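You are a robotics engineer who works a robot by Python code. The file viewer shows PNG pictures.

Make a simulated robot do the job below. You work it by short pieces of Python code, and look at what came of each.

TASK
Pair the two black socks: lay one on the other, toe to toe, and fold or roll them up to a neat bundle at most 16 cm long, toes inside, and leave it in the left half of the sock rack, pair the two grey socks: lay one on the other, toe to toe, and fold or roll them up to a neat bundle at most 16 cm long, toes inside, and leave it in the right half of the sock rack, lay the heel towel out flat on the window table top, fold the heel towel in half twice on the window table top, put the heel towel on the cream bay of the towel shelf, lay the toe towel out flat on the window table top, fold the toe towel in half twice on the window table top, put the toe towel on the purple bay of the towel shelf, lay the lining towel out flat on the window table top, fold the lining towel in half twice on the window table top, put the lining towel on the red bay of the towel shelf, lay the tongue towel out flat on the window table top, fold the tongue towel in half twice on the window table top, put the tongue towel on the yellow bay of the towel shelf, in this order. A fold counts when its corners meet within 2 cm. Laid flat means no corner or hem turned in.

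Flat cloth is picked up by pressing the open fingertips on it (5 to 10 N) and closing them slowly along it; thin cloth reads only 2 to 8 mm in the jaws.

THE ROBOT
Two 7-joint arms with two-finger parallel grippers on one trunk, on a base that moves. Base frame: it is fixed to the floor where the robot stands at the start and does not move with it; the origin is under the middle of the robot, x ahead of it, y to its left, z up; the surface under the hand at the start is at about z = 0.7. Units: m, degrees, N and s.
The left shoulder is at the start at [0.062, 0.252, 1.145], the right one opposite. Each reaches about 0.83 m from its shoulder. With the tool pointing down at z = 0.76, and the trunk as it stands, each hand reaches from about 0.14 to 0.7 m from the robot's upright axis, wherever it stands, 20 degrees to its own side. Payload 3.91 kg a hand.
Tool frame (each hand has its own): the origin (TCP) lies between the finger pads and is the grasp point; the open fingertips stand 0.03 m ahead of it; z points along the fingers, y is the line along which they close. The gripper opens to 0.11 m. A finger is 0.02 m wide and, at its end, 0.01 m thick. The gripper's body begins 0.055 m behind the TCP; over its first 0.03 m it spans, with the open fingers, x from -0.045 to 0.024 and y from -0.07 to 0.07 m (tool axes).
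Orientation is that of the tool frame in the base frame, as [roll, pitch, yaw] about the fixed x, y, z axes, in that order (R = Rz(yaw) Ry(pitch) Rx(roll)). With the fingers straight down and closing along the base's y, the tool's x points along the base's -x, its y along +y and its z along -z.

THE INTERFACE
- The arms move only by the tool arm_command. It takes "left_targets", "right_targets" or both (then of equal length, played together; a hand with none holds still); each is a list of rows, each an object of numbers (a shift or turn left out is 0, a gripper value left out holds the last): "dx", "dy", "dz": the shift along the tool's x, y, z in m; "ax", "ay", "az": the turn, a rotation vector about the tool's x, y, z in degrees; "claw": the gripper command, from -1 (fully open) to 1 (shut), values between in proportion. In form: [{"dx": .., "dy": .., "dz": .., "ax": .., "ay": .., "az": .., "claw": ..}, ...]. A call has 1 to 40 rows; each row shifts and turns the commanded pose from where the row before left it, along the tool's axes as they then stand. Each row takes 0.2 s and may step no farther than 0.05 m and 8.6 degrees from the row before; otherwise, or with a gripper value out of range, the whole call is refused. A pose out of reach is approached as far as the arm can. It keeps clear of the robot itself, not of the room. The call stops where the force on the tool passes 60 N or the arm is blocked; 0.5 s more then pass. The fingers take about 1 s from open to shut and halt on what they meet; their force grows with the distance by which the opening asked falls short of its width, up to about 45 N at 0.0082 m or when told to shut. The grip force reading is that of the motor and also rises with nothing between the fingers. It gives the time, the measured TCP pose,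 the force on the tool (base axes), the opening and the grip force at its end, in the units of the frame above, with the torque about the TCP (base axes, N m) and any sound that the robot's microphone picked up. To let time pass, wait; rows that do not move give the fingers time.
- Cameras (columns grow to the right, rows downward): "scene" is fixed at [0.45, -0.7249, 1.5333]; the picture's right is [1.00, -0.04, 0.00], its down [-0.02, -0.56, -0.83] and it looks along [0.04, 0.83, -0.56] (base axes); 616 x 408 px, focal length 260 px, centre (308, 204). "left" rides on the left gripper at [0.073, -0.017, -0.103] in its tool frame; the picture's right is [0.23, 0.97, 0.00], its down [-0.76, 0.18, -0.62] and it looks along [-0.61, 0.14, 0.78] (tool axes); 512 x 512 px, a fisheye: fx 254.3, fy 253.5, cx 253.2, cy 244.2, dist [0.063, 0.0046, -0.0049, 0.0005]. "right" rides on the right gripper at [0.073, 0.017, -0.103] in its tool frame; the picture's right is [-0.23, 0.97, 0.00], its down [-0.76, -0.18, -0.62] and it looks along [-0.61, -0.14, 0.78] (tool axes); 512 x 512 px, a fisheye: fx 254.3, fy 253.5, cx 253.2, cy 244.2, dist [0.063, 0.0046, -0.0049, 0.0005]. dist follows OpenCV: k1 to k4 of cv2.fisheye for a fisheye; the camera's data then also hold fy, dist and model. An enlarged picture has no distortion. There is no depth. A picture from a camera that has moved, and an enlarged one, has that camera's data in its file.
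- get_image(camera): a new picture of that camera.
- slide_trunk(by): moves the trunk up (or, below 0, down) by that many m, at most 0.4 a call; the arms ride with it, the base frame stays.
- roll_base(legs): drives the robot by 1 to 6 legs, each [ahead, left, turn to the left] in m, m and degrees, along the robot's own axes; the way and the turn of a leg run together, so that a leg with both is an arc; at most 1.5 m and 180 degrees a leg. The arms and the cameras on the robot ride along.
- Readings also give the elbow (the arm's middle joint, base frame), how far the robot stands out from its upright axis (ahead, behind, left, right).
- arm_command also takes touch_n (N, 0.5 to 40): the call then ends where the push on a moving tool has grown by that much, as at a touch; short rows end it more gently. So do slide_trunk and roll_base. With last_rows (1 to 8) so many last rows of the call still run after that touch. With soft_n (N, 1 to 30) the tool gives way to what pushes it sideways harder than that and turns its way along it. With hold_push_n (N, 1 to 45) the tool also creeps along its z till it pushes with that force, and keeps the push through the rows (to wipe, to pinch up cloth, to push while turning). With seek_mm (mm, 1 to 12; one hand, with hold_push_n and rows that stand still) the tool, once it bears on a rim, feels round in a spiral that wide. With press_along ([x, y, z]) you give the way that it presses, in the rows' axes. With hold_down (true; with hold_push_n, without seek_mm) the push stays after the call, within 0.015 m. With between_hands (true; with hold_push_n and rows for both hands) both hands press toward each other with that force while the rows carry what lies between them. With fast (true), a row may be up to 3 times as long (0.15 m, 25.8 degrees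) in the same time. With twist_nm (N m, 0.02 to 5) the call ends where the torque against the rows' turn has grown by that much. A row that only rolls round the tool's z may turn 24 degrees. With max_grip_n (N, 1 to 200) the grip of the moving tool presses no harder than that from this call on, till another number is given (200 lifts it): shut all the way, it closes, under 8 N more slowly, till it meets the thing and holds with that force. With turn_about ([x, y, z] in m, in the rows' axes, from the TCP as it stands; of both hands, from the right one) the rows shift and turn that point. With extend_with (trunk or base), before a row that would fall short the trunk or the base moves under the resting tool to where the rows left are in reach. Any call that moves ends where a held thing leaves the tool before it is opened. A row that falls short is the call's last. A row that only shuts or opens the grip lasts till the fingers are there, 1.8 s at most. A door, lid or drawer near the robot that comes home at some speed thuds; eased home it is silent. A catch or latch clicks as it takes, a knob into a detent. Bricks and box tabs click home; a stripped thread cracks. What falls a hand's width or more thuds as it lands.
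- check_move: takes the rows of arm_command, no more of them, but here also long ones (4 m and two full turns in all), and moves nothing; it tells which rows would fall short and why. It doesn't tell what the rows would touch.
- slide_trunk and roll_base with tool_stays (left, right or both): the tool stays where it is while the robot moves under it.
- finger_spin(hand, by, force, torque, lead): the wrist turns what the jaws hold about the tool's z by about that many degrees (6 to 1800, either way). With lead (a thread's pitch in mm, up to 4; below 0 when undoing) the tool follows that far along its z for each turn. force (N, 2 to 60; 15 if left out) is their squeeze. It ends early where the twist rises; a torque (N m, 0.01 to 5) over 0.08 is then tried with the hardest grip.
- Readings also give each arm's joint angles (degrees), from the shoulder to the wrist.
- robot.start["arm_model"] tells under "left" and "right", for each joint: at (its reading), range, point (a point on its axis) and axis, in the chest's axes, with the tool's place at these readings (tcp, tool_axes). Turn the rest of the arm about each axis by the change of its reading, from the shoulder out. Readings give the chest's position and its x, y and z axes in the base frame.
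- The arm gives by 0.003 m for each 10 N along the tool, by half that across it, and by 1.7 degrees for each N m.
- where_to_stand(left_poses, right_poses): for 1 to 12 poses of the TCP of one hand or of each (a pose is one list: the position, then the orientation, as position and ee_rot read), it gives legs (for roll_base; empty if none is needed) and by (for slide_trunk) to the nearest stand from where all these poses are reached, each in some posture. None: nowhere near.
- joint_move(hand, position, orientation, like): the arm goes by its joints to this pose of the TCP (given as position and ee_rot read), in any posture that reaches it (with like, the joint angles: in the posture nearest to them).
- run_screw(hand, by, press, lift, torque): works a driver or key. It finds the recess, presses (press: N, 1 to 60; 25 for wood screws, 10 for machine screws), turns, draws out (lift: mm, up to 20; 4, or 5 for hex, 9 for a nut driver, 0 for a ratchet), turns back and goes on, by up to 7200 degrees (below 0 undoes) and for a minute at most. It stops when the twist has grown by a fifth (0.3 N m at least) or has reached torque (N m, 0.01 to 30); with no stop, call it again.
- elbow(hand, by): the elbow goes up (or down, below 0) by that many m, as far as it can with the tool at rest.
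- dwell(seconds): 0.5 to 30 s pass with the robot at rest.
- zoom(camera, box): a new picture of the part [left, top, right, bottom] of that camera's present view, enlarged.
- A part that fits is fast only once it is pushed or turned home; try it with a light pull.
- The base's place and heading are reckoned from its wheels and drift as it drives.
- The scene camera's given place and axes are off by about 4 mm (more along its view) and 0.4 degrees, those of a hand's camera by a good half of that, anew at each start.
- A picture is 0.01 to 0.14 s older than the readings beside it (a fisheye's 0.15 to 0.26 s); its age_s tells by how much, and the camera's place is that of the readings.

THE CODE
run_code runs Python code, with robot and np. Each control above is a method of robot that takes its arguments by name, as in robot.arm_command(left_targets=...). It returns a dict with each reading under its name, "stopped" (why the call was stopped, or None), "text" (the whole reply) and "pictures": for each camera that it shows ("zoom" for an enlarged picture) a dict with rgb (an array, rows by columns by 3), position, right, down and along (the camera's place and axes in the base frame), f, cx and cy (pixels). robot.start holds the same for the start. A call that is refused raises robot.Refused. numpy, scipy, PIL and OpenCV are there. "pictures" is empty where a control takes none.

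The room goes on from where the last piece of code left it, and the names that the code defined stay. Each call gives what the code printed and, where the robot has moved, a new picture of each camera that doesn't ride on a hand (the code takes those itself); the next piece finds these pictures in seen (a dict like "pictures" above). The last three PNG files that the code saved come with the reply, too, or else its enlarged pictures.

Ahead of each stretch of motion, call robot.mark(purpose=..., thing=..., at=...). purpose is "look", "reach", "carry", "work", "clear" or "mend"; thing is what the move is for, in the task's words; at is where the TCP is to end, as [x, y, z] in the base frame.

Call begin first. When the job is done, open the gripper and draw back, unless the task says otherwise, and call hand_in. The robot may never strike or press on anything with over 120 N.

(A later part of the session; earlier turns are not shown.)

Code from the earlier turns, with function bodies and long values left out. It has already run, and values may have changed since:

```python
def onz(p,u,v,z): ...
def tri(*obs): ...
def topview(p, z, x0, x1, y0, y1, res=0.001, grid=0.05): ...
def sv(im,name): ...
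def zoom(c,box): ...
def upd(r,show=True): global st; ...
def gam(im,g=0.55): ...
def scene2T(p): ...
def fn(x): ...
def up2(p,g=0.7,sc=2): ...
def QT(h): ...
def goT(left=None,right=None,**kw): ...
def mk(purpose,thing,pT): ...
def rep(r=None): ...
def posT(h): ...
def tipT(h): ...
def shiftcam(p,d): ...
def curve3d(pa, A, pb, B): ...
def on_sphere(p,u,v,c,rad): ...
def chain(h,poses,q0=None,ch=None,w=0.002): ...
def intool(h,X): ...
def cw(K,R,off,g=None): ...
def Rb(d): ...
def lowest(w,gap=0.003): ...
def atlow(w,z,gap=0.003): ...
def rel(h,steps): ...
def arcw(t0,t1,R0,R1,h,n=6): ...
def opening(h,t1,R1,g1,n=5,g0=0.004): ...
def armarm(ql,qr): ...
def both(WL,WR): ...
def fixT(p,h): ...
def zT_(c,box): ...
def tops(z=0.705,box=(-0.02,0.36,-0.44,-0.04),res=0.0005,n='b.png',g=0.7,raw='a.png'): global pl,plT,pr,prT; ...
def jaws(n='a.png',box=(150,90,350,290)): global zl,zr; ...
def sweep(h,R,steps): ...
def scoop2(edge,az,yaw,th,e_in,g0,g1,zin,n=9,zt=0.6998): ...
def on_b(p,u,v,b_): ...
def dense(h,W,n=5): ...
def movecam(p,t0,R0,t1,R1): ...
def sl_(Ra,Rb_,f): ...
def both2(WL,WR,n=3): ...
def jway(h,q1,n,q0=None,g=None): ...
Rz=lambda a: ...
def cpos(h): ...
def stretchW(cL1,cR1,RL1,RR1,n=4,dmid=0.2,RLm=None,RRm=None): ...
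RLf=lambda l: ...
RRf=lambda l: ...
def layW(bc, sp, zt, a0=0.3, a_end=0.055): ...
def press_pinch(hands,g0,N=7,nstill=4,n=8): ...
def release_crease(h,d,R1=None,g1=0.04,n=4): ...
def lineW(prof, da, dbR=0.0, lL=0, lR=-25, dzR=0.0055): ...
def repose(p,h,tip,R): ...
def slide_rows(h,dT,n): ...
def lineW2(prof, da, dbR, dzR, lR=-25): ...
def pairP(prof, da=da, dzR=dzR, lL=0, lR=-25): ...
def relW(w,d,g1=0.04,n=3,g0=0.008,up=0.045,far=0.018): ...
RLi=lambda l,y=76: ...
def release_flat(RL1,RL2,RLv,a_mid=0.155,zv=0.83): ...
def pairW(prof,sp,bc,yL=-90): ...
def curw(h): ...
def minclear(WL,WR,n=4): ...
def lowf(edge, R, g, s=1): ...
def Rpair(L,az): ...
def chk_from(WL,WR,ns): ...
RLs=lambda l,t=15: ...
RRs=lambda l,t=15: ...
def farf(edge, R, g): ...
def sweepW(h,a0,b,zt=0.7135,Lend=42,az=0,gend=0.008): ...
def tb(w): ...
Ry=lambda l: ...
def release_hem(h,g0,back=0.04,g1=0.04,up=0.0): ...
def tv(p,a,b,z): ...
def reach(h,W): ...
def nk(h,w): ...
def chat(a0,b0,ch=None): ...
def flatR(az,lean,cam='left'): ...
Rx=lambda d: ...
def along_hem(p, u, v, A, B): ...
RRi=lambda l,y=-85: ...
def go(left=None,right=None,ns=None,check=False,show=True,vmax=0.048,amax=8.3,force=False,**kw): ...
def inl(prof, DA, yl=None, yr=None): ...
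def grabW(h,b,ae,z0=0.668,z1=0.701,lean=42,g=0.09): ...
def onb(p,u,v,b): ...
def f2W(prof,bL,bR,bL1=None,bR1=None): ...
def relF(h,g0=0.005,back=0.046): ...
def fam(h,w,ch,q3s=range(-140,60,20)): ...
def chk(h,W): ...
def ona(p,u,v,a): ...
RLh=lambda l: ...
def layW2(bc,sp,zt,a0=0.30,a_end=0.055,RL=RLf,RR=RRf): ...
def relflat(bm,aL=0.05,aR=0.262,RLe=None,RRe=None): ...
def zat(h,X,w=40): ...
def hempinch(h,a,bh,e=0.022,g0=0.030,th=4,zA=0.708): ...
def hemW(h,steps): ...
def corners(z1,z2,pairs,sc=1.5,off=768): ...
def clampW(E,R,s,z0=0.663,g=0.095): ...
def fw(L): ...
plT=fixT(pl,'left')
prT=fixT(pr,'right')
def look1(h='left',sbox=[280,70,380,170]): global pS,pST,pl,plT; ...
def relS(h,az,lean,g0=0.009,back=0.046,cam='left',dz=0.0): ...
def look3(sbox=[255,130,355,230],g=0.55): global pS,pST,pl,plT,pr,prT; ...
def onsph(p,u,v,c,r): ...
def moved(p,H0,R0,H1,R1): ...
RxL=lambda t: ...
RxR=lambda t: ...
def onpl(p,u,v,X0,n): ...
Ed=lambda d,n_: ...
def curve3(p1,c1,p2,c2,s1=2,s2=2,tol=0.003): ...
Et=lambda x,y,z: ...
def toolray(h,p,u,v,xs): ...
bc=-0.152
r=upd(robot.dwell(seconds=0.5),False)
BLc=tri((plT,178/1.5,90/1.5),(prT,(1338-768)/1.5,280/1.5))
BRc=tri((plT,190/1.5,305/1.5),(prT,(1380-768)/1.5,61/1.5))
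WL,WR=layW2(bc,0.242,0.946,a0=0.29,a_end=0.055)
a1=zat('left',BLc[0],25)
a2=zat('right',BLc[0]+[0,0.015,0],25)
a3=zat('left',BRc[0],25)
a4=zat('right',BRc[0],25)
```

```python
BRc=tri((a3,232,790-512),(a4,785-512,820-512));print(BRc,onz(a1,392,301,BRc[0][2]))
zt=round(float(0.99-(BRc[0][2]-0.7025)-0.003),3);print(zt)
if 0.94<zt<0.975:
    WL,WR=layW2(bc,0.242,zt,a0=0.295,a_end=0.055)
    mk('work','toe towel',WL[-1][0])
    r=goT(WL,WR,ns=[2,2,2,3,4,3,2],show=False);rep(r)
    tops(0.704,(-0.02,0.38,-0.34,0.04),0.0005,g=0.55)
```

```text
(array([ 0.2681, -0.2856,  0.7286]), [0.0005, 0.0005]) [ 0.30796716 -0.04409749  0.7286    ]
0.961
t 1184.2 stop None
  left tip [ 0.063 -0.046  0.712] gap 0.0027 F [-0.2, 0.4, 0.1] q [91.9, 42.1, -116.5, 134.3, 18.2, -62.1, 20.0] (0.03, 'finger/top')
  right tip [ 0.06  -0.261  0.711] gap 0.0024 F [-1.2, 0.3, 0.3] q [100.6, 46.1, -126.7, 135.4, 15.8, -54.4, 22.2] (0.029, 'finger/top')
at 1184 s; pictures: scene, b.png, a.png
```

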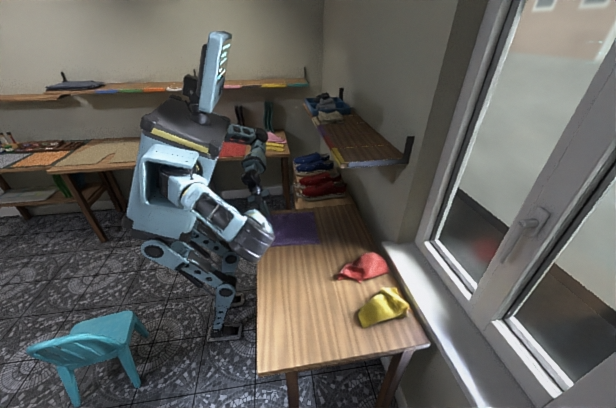

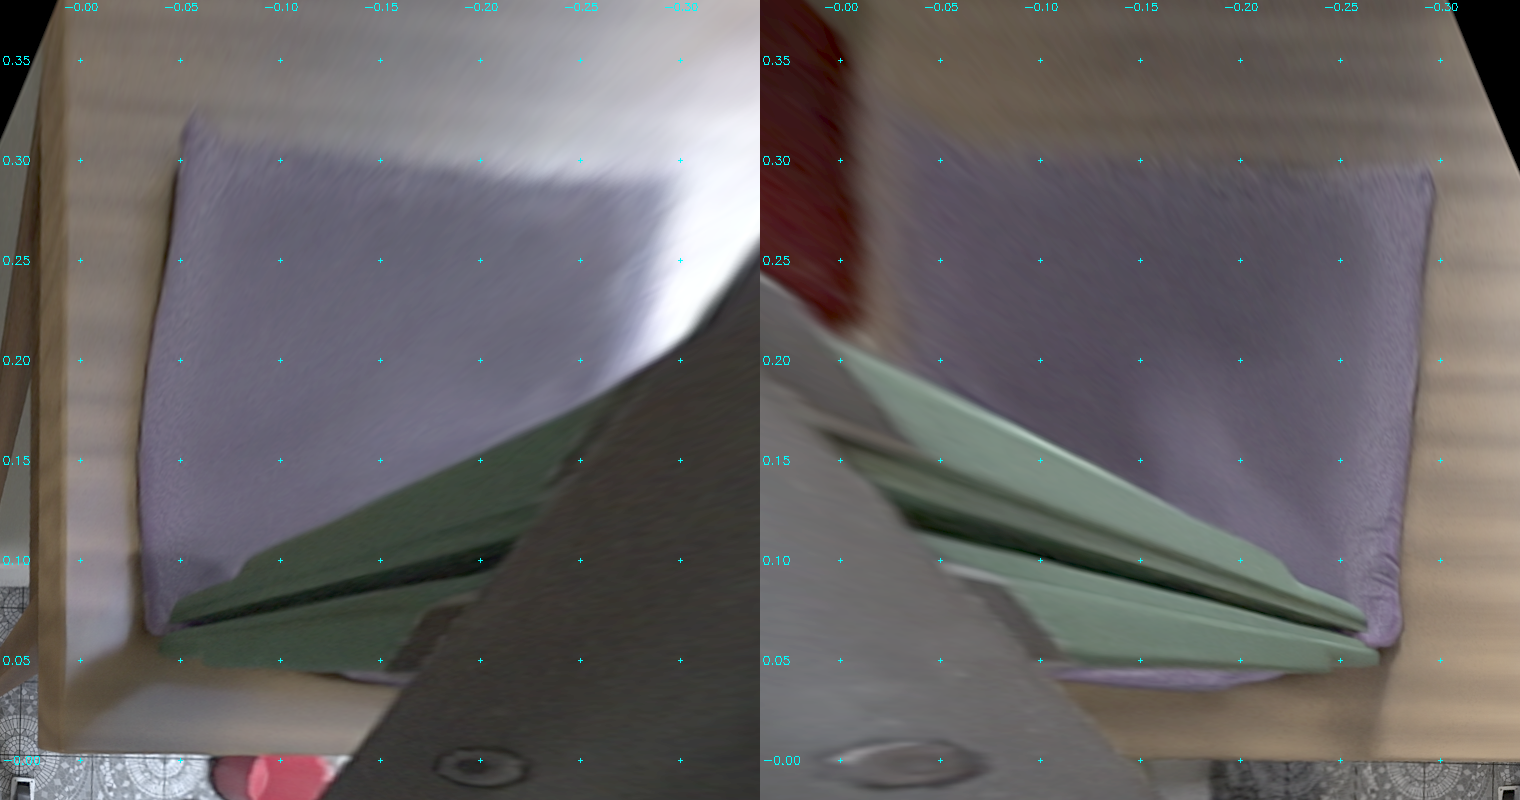

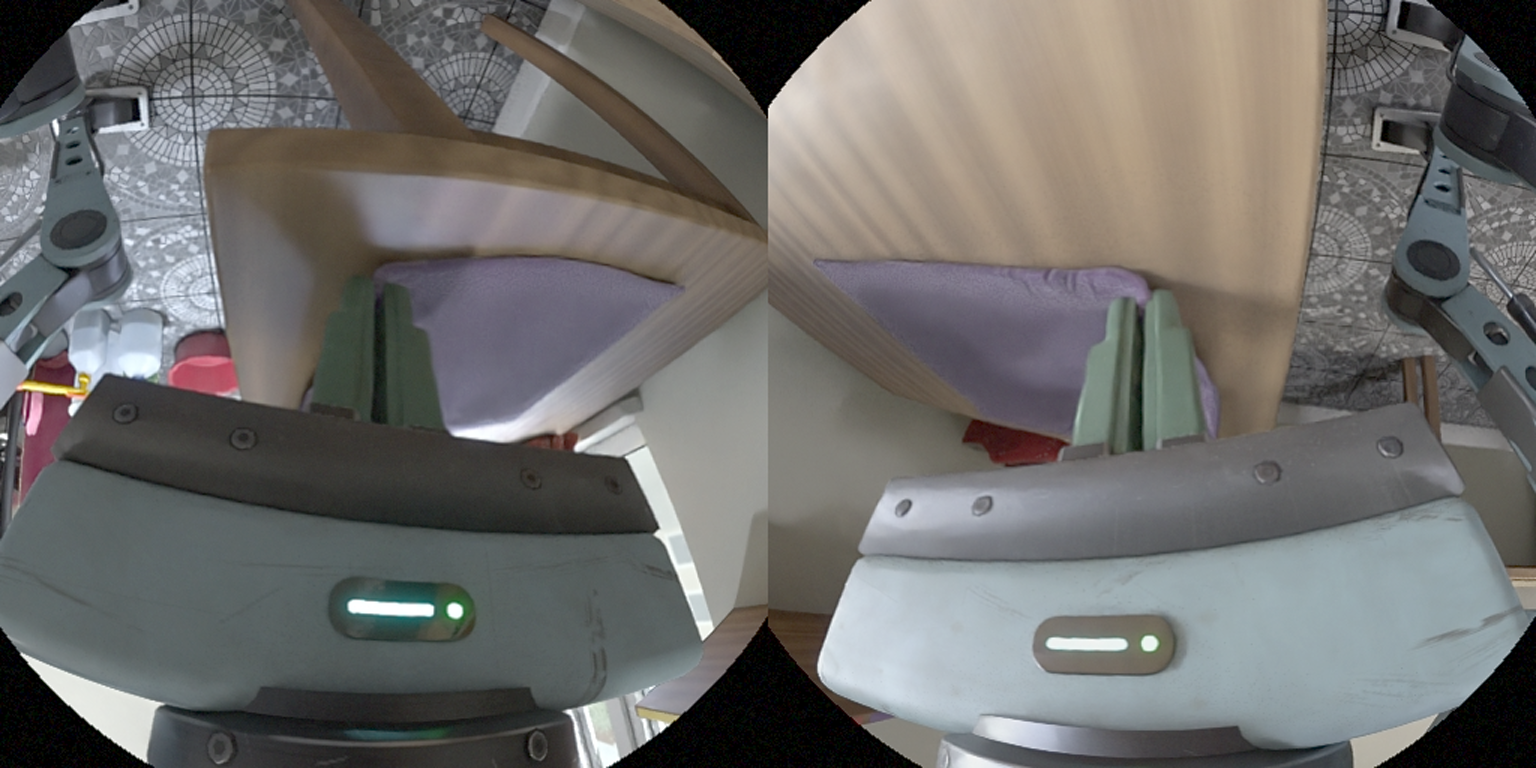

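```python
WL,WR=relflat(-0.160,aL=0.055,aR=0.275)
minclear(WL,WR,2)
mk('clear','toe towel',WL[4][0])
r=goT(WL[:5],WR[:5],ns=[1,1,1,1,2],show=False);rep(r)
mk('reach','toe towel',WL[-1][0])
r=goT(WL[5:],WR[5:],ns=[4,4,4],show=False);rep(r)
tops(0.704,(-0.02,0.38,-0.34,0.04),0.0005,g=0.55)
```

```text
armarm (0.065, 'fore', 'fore', 15) L (0.032, 'finger/top', 0) R (0.03, 'finger/top', 0) err 0
t 1185.9 stop None
  left tip [ 0.033 -0.04   0.75 ] gap 0.0452 F [0.2, 0.8, 0.3] q [98.5, 44.2, -115.1, 140.9, 33.7, -62.4, 18.9] (0.072, 'finger/top')
  right tip [ 0.031 -0.265  0.751] gap 0.0445 F [-0.2, -0.6, 0.2] q [108.7, 48.7, -126.9, 142.1, 32.2, -53.1, 18.2] (0.072, 'finger/top')
t 1189.1 stop None
  left tip [ 0.055 -0.161  0.79 ] gap 0.0452 F [0.7, -0.5, 0.3] q [89.2, 10.0, -87.4, 115.1, 63.9, -99.1, 103.1] (0.12, 'finger/top')
  right tip [ 0.277 -0.162  0.794] gap 0.0454 F [0.2, -0.8, 0.3] q [123.3, 7.9, -119.8, 83.1, 93.2, -60.3, -106.2] (0.063, 'fore/shelf')
at 1189 s; pictures: scene, b.png, a.png
```

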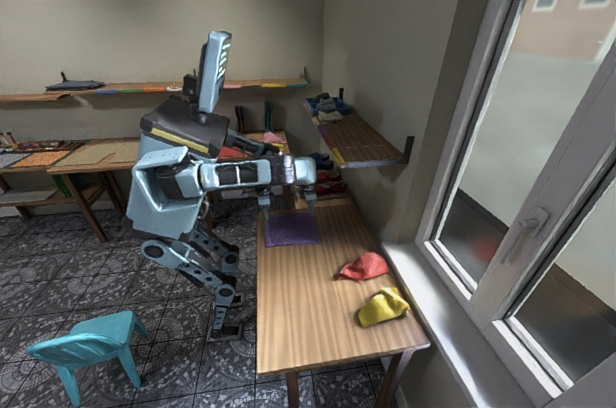

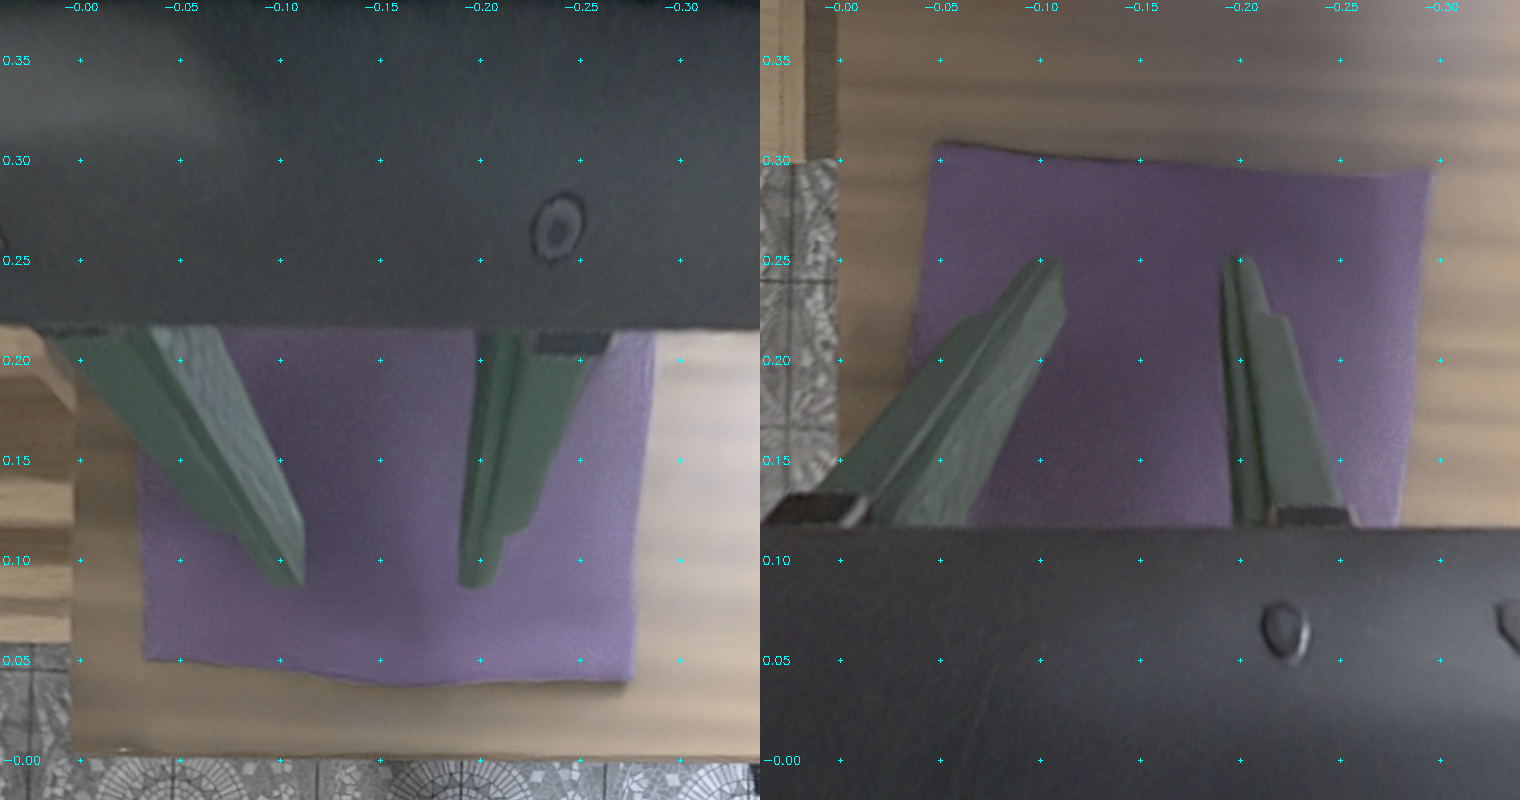

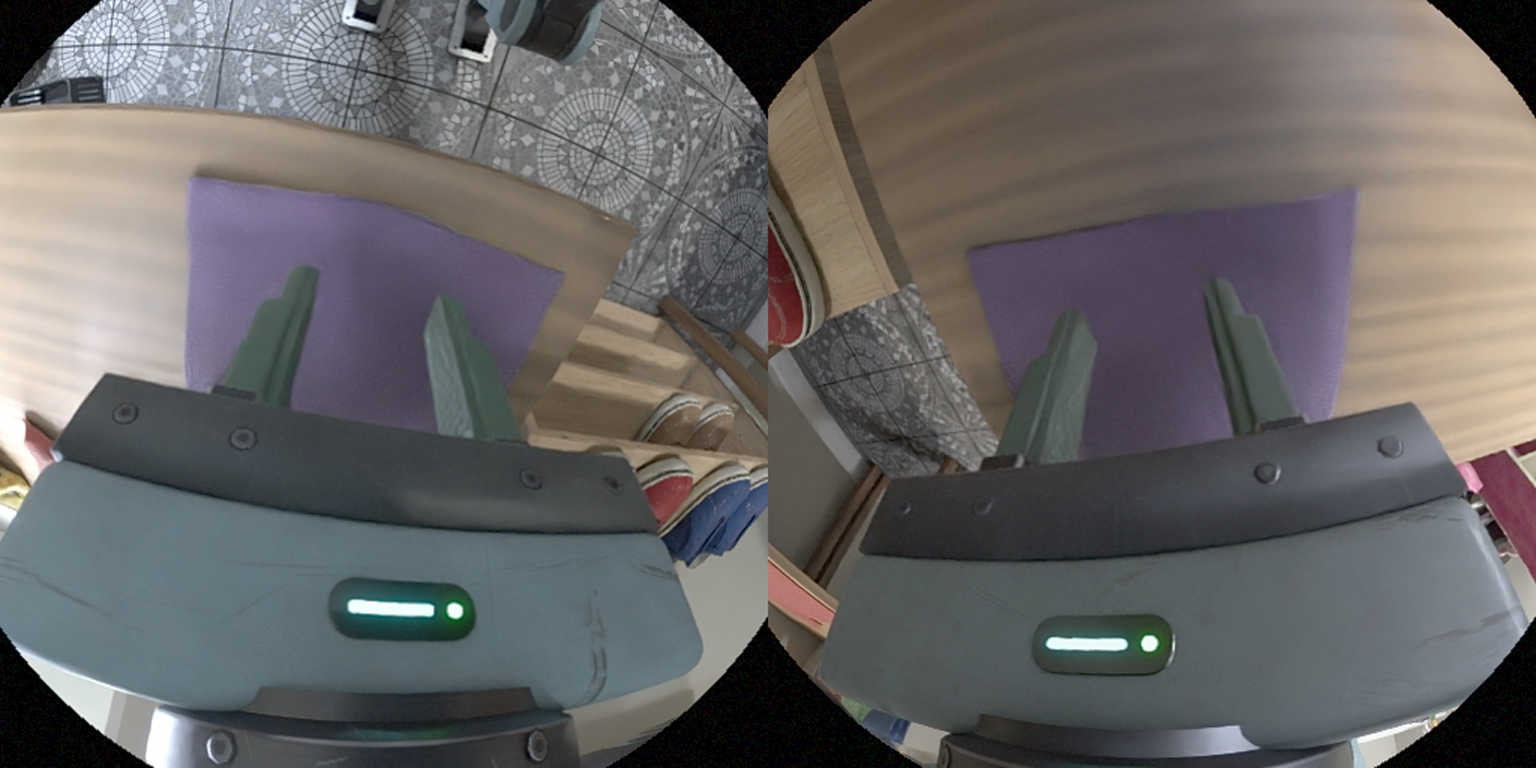

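```python
a1=zat('left',(0.05,-0.035,0.705),30);a2=zat('left',(0.04,-0.275,0.705),30);a3=zat('right',(0.308,-0.047,0.705),30);a4=zat('right',(0.295,-0.296,0.705),30)
sv(np.vstack([np.hstack([up2(a1,0.55,1),up2(a2,0.55,1)]),np.hstack([up2(a3,0.55,1),up2(a4,0.55,1)])]),'a.png')
pS=zoom('scene',[255,203,330,255]);pST=scene2T(pS);sv(up2(pS,0.5,2),'b.png')
sv(np.hstack([gam(topview(plT,0.704,0.0,0.12,-0.30,0.0,res=0.0003,grid=0.02),0.55)]),'c.png')
```

```text
at 1189 s; pictures: a.png, b.png, c.png
```

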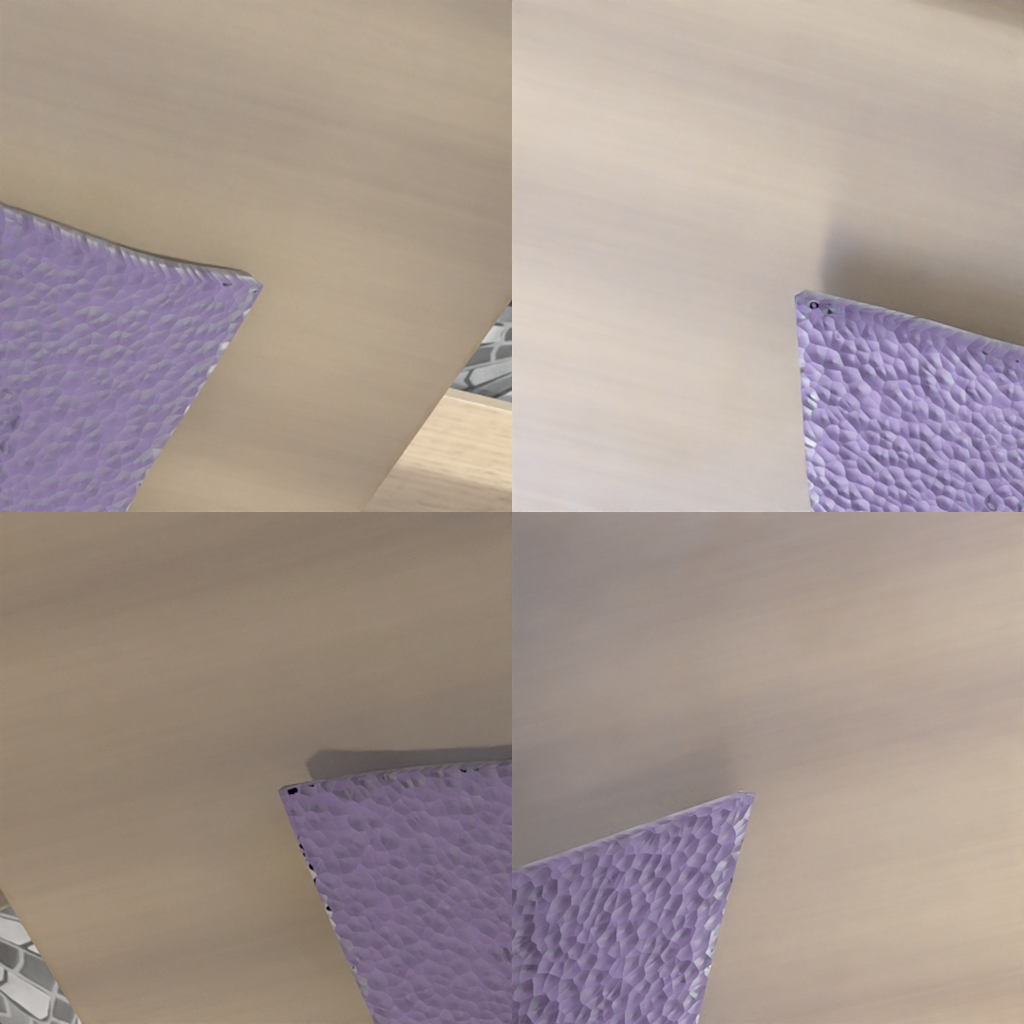

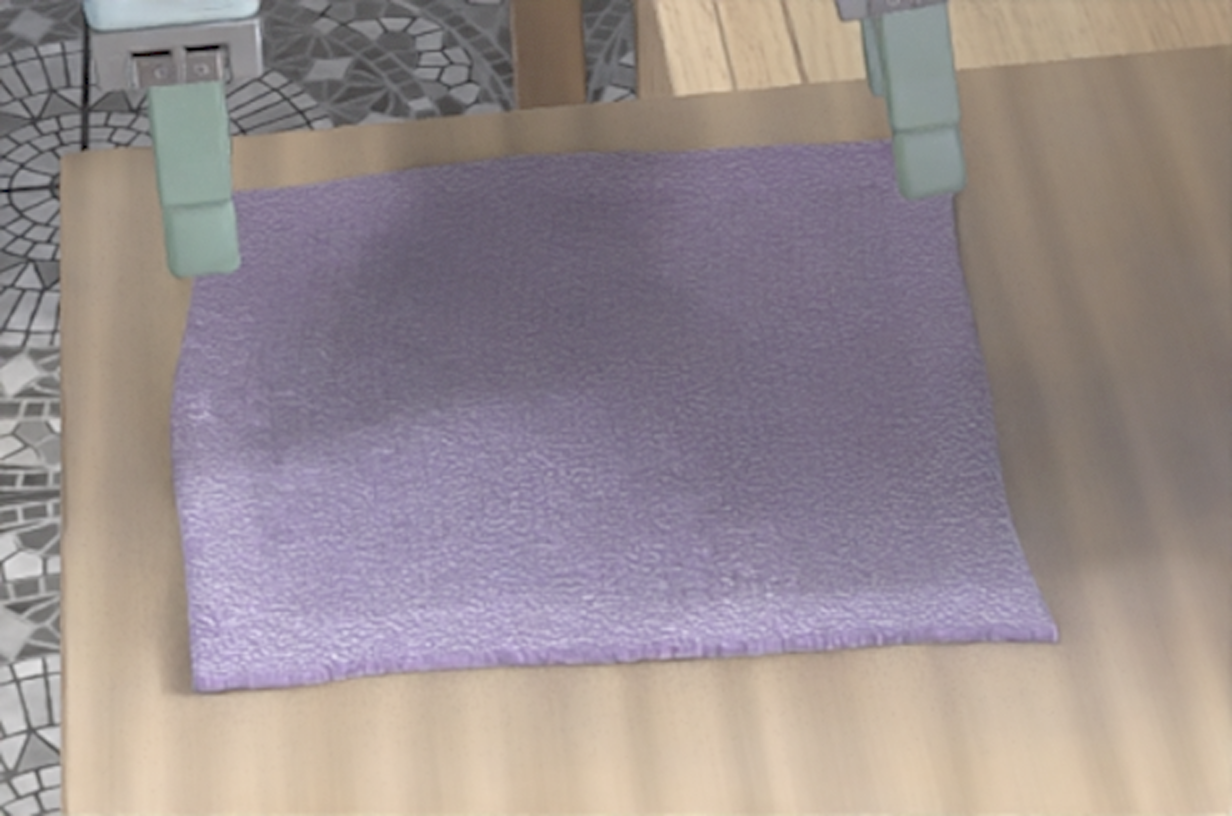

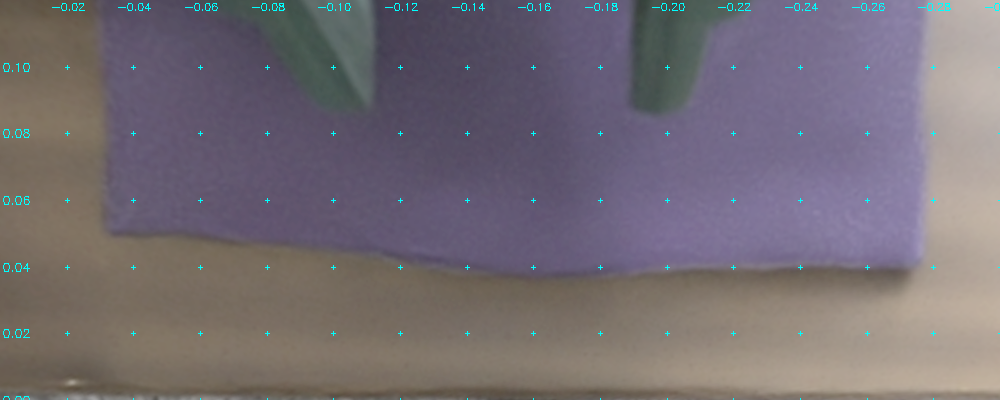

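```python
NL=onz(a1,260,285,0.7045);NR=onz(a2,798-512,296,0.706);FL=onz(a3,281,791-512,0.7055);FR=onz(a4,754-512,794-512,0.708)
print(NL.round(4),NR.round(4),FL.round(4),FR.round(4))
def fold1pts(NL,NR,FL,FR,sh=0.006,ins=0.019,dn=0.0,df=0.0):
    mn=(NL+NR)[:2]/2;mf=(FL+FR)[:2]/2;u=(mf-mn)/np.linalg.norm(mf-mn);v=np.array([-u[1],u[0]])
    pn=mn+u*(ins+dn)+v*sh;pf=mf-u*(ins+df)+v*sh
    return pn,pf,float(np.degrees(np.arctan2(u[1],u[0]))),float(np.linalg.norm(pf-pn))
pn,pf,yw,DA=fold1pts(NL,NR,FL,FR,dn=-0.004,df=0.002);print(pn,pf,yw,DA)
WL,WR=inl([(pn[0],pn[1],0.74,yw,0),(pn[0],pn[1],0.7065,yw,0)],DA)
minclear(WL,WR,2)
mk('reach','toe towel',WL[-1][0])
r=goT(WL,WR,ns=[2,2],show=False);rep(r)
mk('work','toe towel',WL[-1][0])
r=press_pinch(['left','right'],0.046,7,nstill=3);rep(r)
jaws()
```

```text
[ 0.0507 -0.0309  0.7045] [ 0.0409 -0.2749  0.706 ] [ 0.3075 -0.0475  0.7055] [ 0.2957 -0.2965  0.708 ]
[ 0.0612073  -0.14805895] [ 0.28112718 -0.16445305] -4.263273040870728 0.220530091999132
armarm (0.08, 'fore', 'fore', 0) L (0.036, 'finger/top', 3) R (0.036, 'finger/top', 3) err 0
t 1190.3 stop None
  left tip [ 0.062 -0.147  0.706] gap 0.0452 F [-0.5, 0.0, -0.1] q [83.5, 12.8, -94.4, 108.3, 55.0, -89.7, 93.7] (0.035, 'finger/top')
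  right tip [ 0.279 -0.164  0.705] gap 0.0454 F [0.6, 0.5, 0.3] q [111.2, 3.2, -120.7, 66.3, 97.1, -59.5, -113.9] (0.036, 'finger/top')
t 1199.2 stop None
  left tip [ 0.062 -0.148  0.703] gap 0.0057 F [0.1, 2.0, 7.1] q [83.2, 12.6, -94.4, 107.9, 54.6, -89.6, 93.4] (0.033, 'finger/top')
  right tip [ 0.279 -0.164  0.703] gap 0.0065 F [-1.7, -0.7, 9.4] q [110.5, 3.1, -120.4, 65.6, 96.6, -59.5, -114.1] (0.032, 'finger/top')
at 1199 s; pictures: scene, a.png
```

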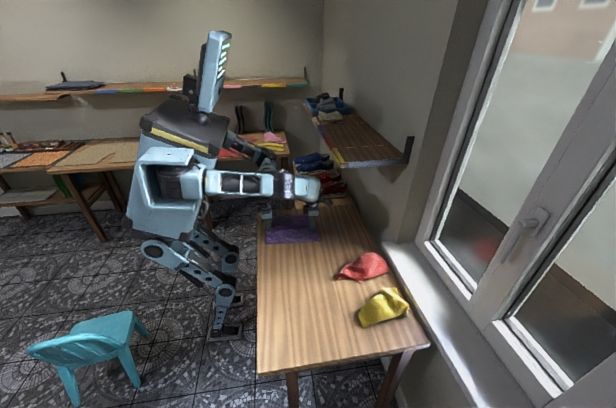

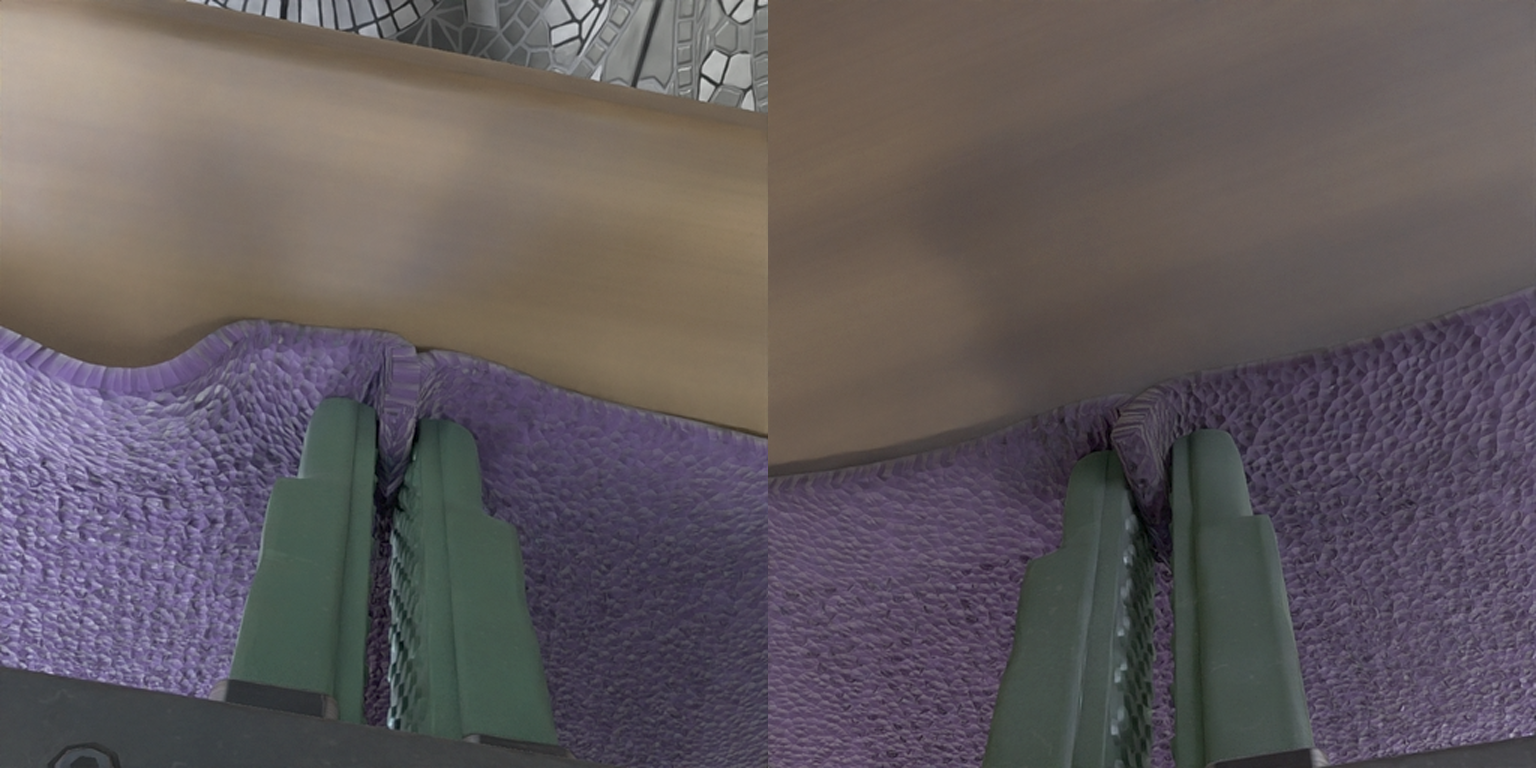

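```python
prof=[(0.059,-0.143,0.745,yw,1),(0.044,-0.12,0.80,yw*0.5,6),(0.024,-0.088,0.842,0,15),(0.008,-0.052,0.846,0,22)]
WL,WR=inl(prof,DA-0.001)
minclear(WL,WR,2)
mk('work','toe towel',WL[-1][0])
r=goT(WL,WR,ns=[2,3,3,3],show=False);r=upd(robot.dwell(seconds=0.5),False);rep(r)
look3([250,190,330,250])
```

```text
armarm (0.067, 'fore', 'body', 7) L (0.052, 'finger/top', 0) R (0.052, 'fore/shelf', 3) err 0
t 1202.5 stop None
  left tip [ 0.007 -0.052  0.844] gap 0.0057 F [0.2, -0.6, -0.2] q [114.7, 9.3, -104.2, 128.0, 90.0, -99.1, 121.1] (0.147, 'elbow/shelf')
  right tip [ 0.227 -0.051  0.844] gap 0.0037 F [-0.1, -0.5, 0.1] q [120.3, 8.8, -108.0, 87.4, 100.2, -51.4, -106.5] (0.07, 'fore/shelf')
at 1203 s; pictures: scene, a.png, b.png
```

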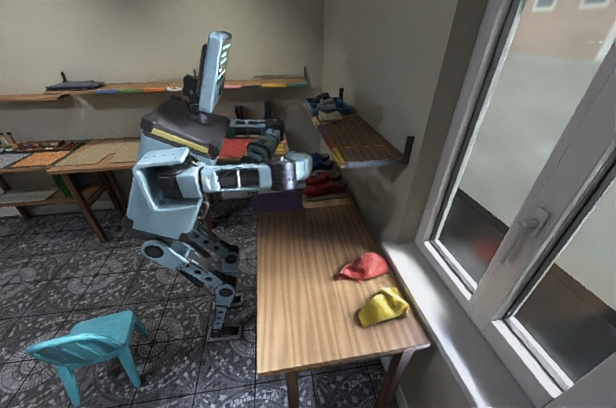

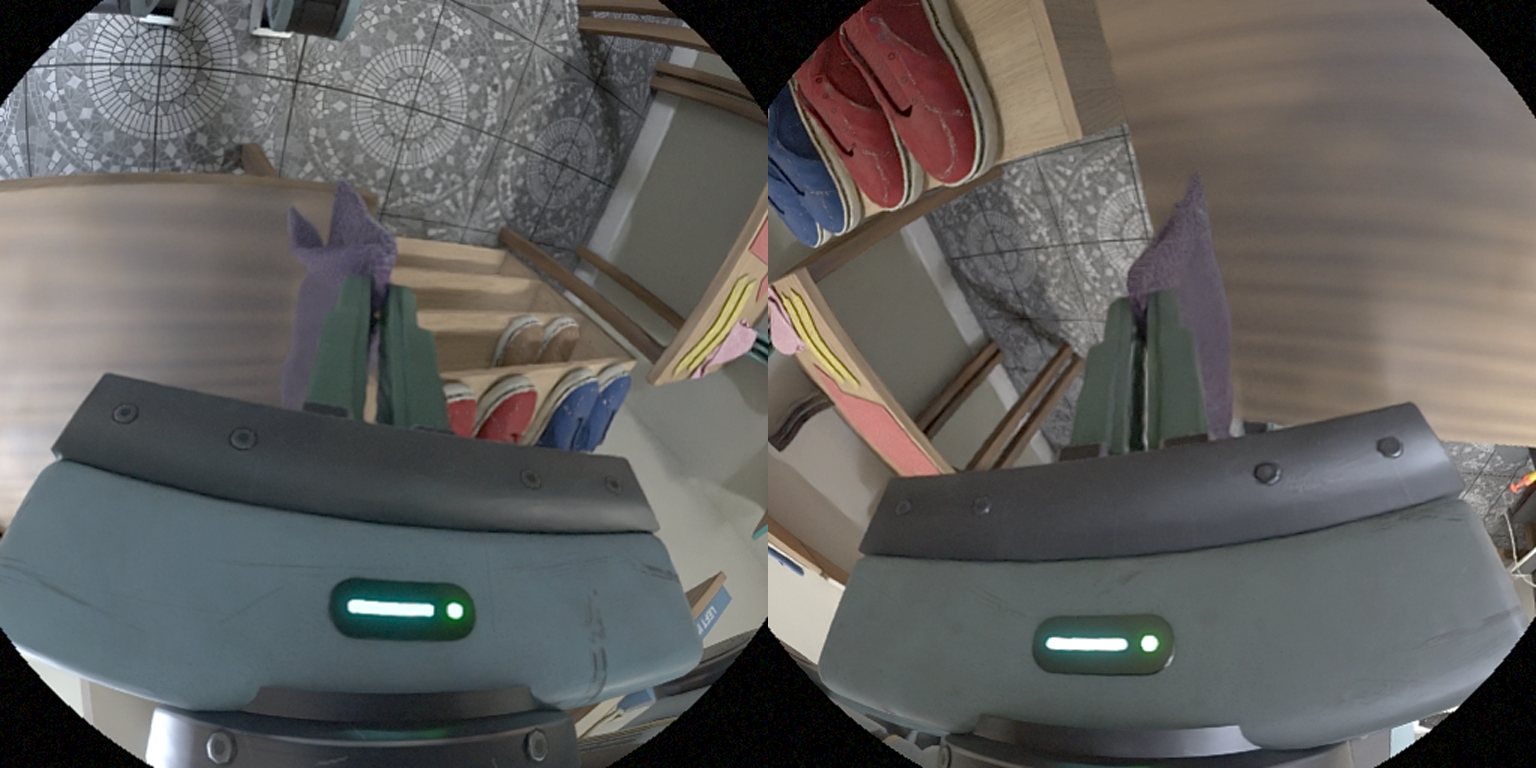

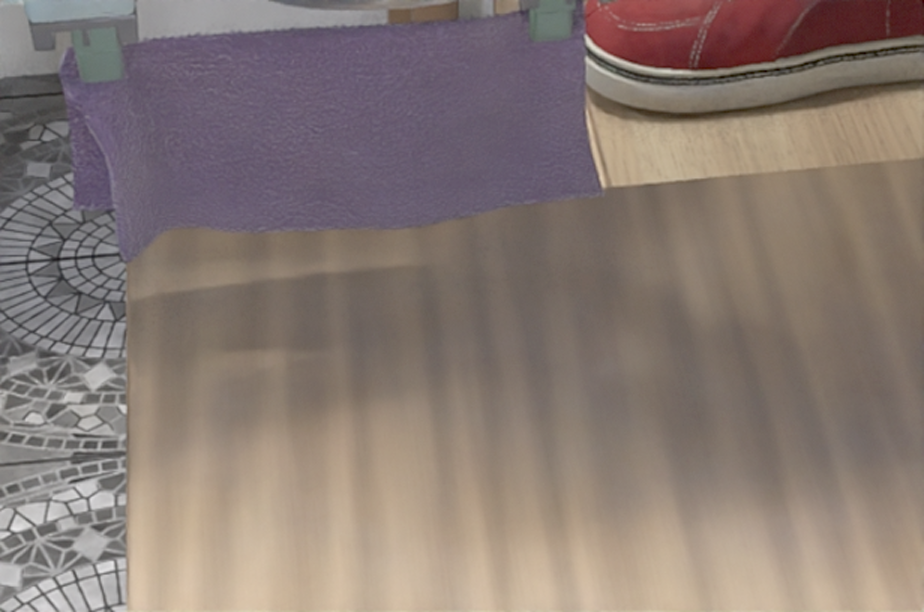

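```python
z1=zT_('left',[160,100,290,230]);z2=zT_('right',[210,100,340,240]);sv(np.hstack([up2(z1,0.5,1.5),up2(z2,0.5,1.5)]),'a.png')
pS=zoom('scene',[245,188,310,225]);pST=scene2T(pS);sv(up2(pS,0.45,2),'b.png')
```

```text
at 1204 s; pictures: a.png, b.png
```

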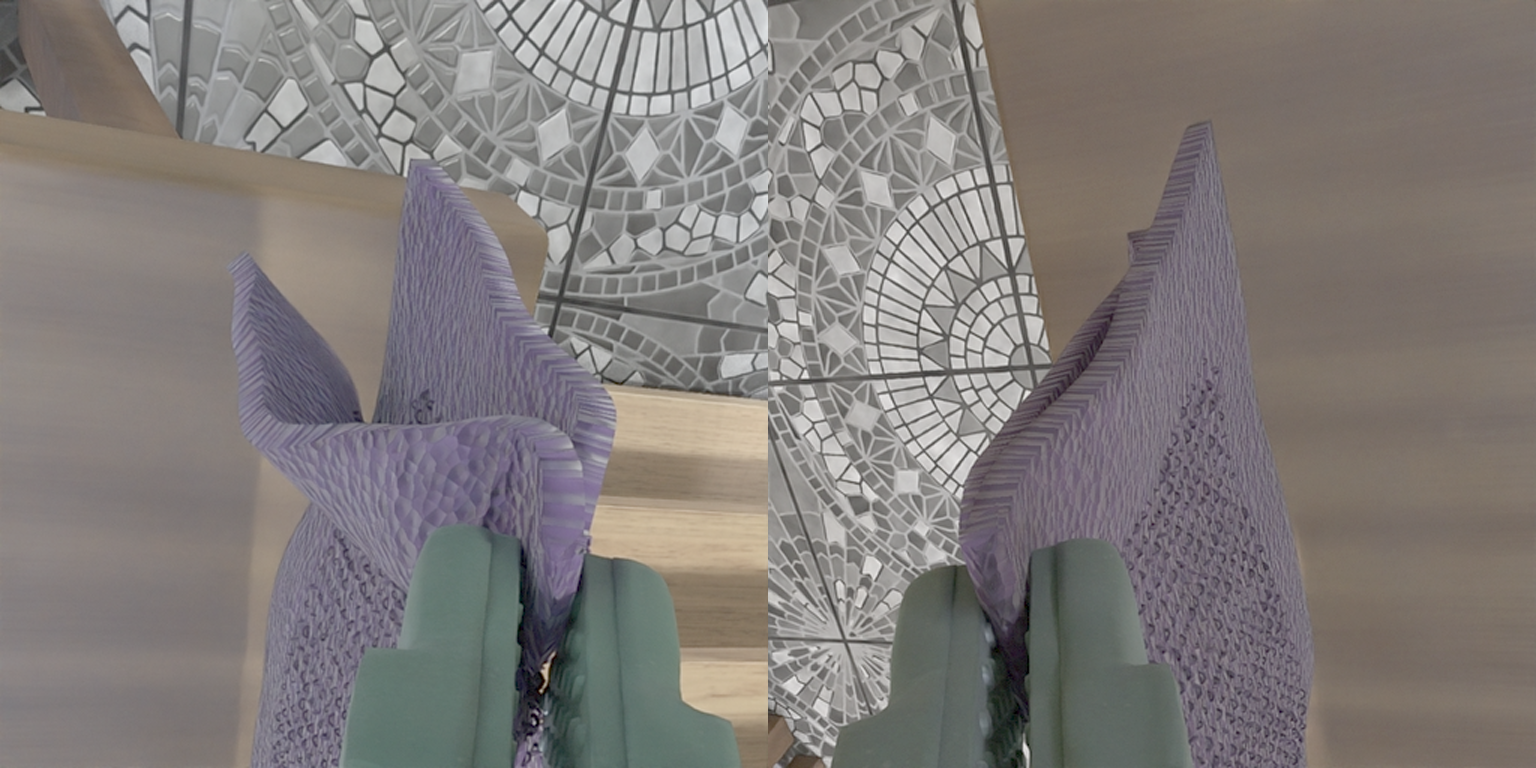

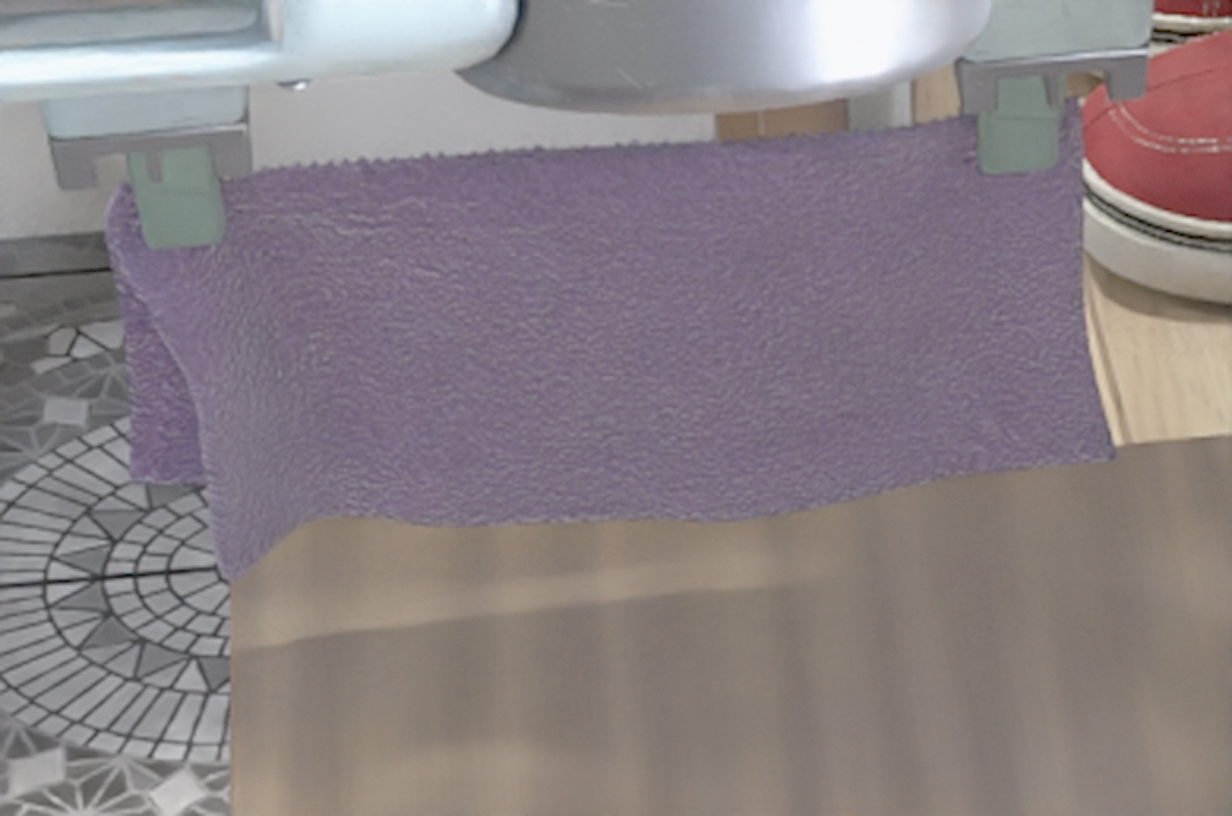

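```python
print('nearL',tri((z1,420/1.5,162/1.5),(pST,133/2,482/2)));print('nearR',tri((z1,240/1.5,260/1.5),(pST,232/2,580/2)))
print('farR',tri((z2,432/1.5,125/1.5),(pST,1114/2,457/2)));print('farL',[ona(z2,370/1.5,238/1.5,a).round(3) for a in(0.24,0.245,0.25)])
curve3(z1,[(245,400),(300,432),(420,428),(540,425)],pST,[(232,580),(210,520),(200,420),(175,360),(140,290),(108,230),(120,185)],1.5,2)
print([onb(pST,u/2,v/2,-0.055).round(3) for u,v in[(320,517),(450,527),(730,520),(950,475)]])
```

```text
nearL (array([-0.0204, -0.0426,  0.7475]), [0.0039, 0.0039])
nearR (array([ 0.0041, -0.0648,  0.7275]), [0.0038, 0.0038])
farR (array([ 0.2505, -0.0425,  0.7223]), [0.0017, 0.0017])
farL [array([ 0.24 , -0.036,  0.742]), array([ 0.245, -0.042,  0.76 ]), array([ 0.25 , -0.049,  0.777])]
(245, 400) [([-0.01, -0.085, 0.832], 0.0, [144, 299])]
(300, 432) [([-0.017, -0.086, 0.854], 0.0001, [108, 230])]
(420, 428) [([-0.016, -0.073, 0.851], 0.0, [112, 216])]
(540, 425) [([-0.016, -0.059, 0.847], 0.0, [116, 199])]
[array([ 0.026, -0.055,  0.737]), array([ 0.061, -0.055,  0.729]), array([ 0.138, -0.055,  0.723]), array([ 0.2  , -0.055,  0.731])]
at 1204 s; pictures: none, as the robot has not moved
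```

```python
prof=[(-0.003,-0.055,0.839,0,25),(-0.009,-0.081,0.818,0,27),(-0.009,-0.136,0.778,0,28),(-0.007,-0.176,0.736,0,28),(-0.005,-0.188,0.716,0,28)]
WL,WR=inl(prof,DA-0.001)
minclear(WL,WR,2)
mk('work','toe towel',WL[-1][0])
r=goT(WL,WR,ns=[2,2,3,3,2],show=False);rep(r)
tops(0.707,(-0.06,0.30,-0.30,0.02),0.00045,g=0.55)
```

```text
armarm (0.072, 'fore', 'fore', 3) L (0.031, 'finger/top', 9) R (0.031, 'finger/top', 9) err 0
t 1207.6 stop None
  left tip [-0.006 -0.188  0.716] gap 0.0057 F [0.5, -0.5, -0.3] q [96.3, -17.9, -113.7, 87.4, 81.2, -98.8, 112.6] (0.032, 'finger/top')
  right tip [ 0.214 -0.188  0.715] gap 0.0037 F [-0.9, -0.7, 0.7] q [106.3, 29.5, -114.2, 93.8, 93.4, -36.4, -122.5] (0.03, 'finger/top')
at 1208 s; pictures: scene, b.png, a.png
```

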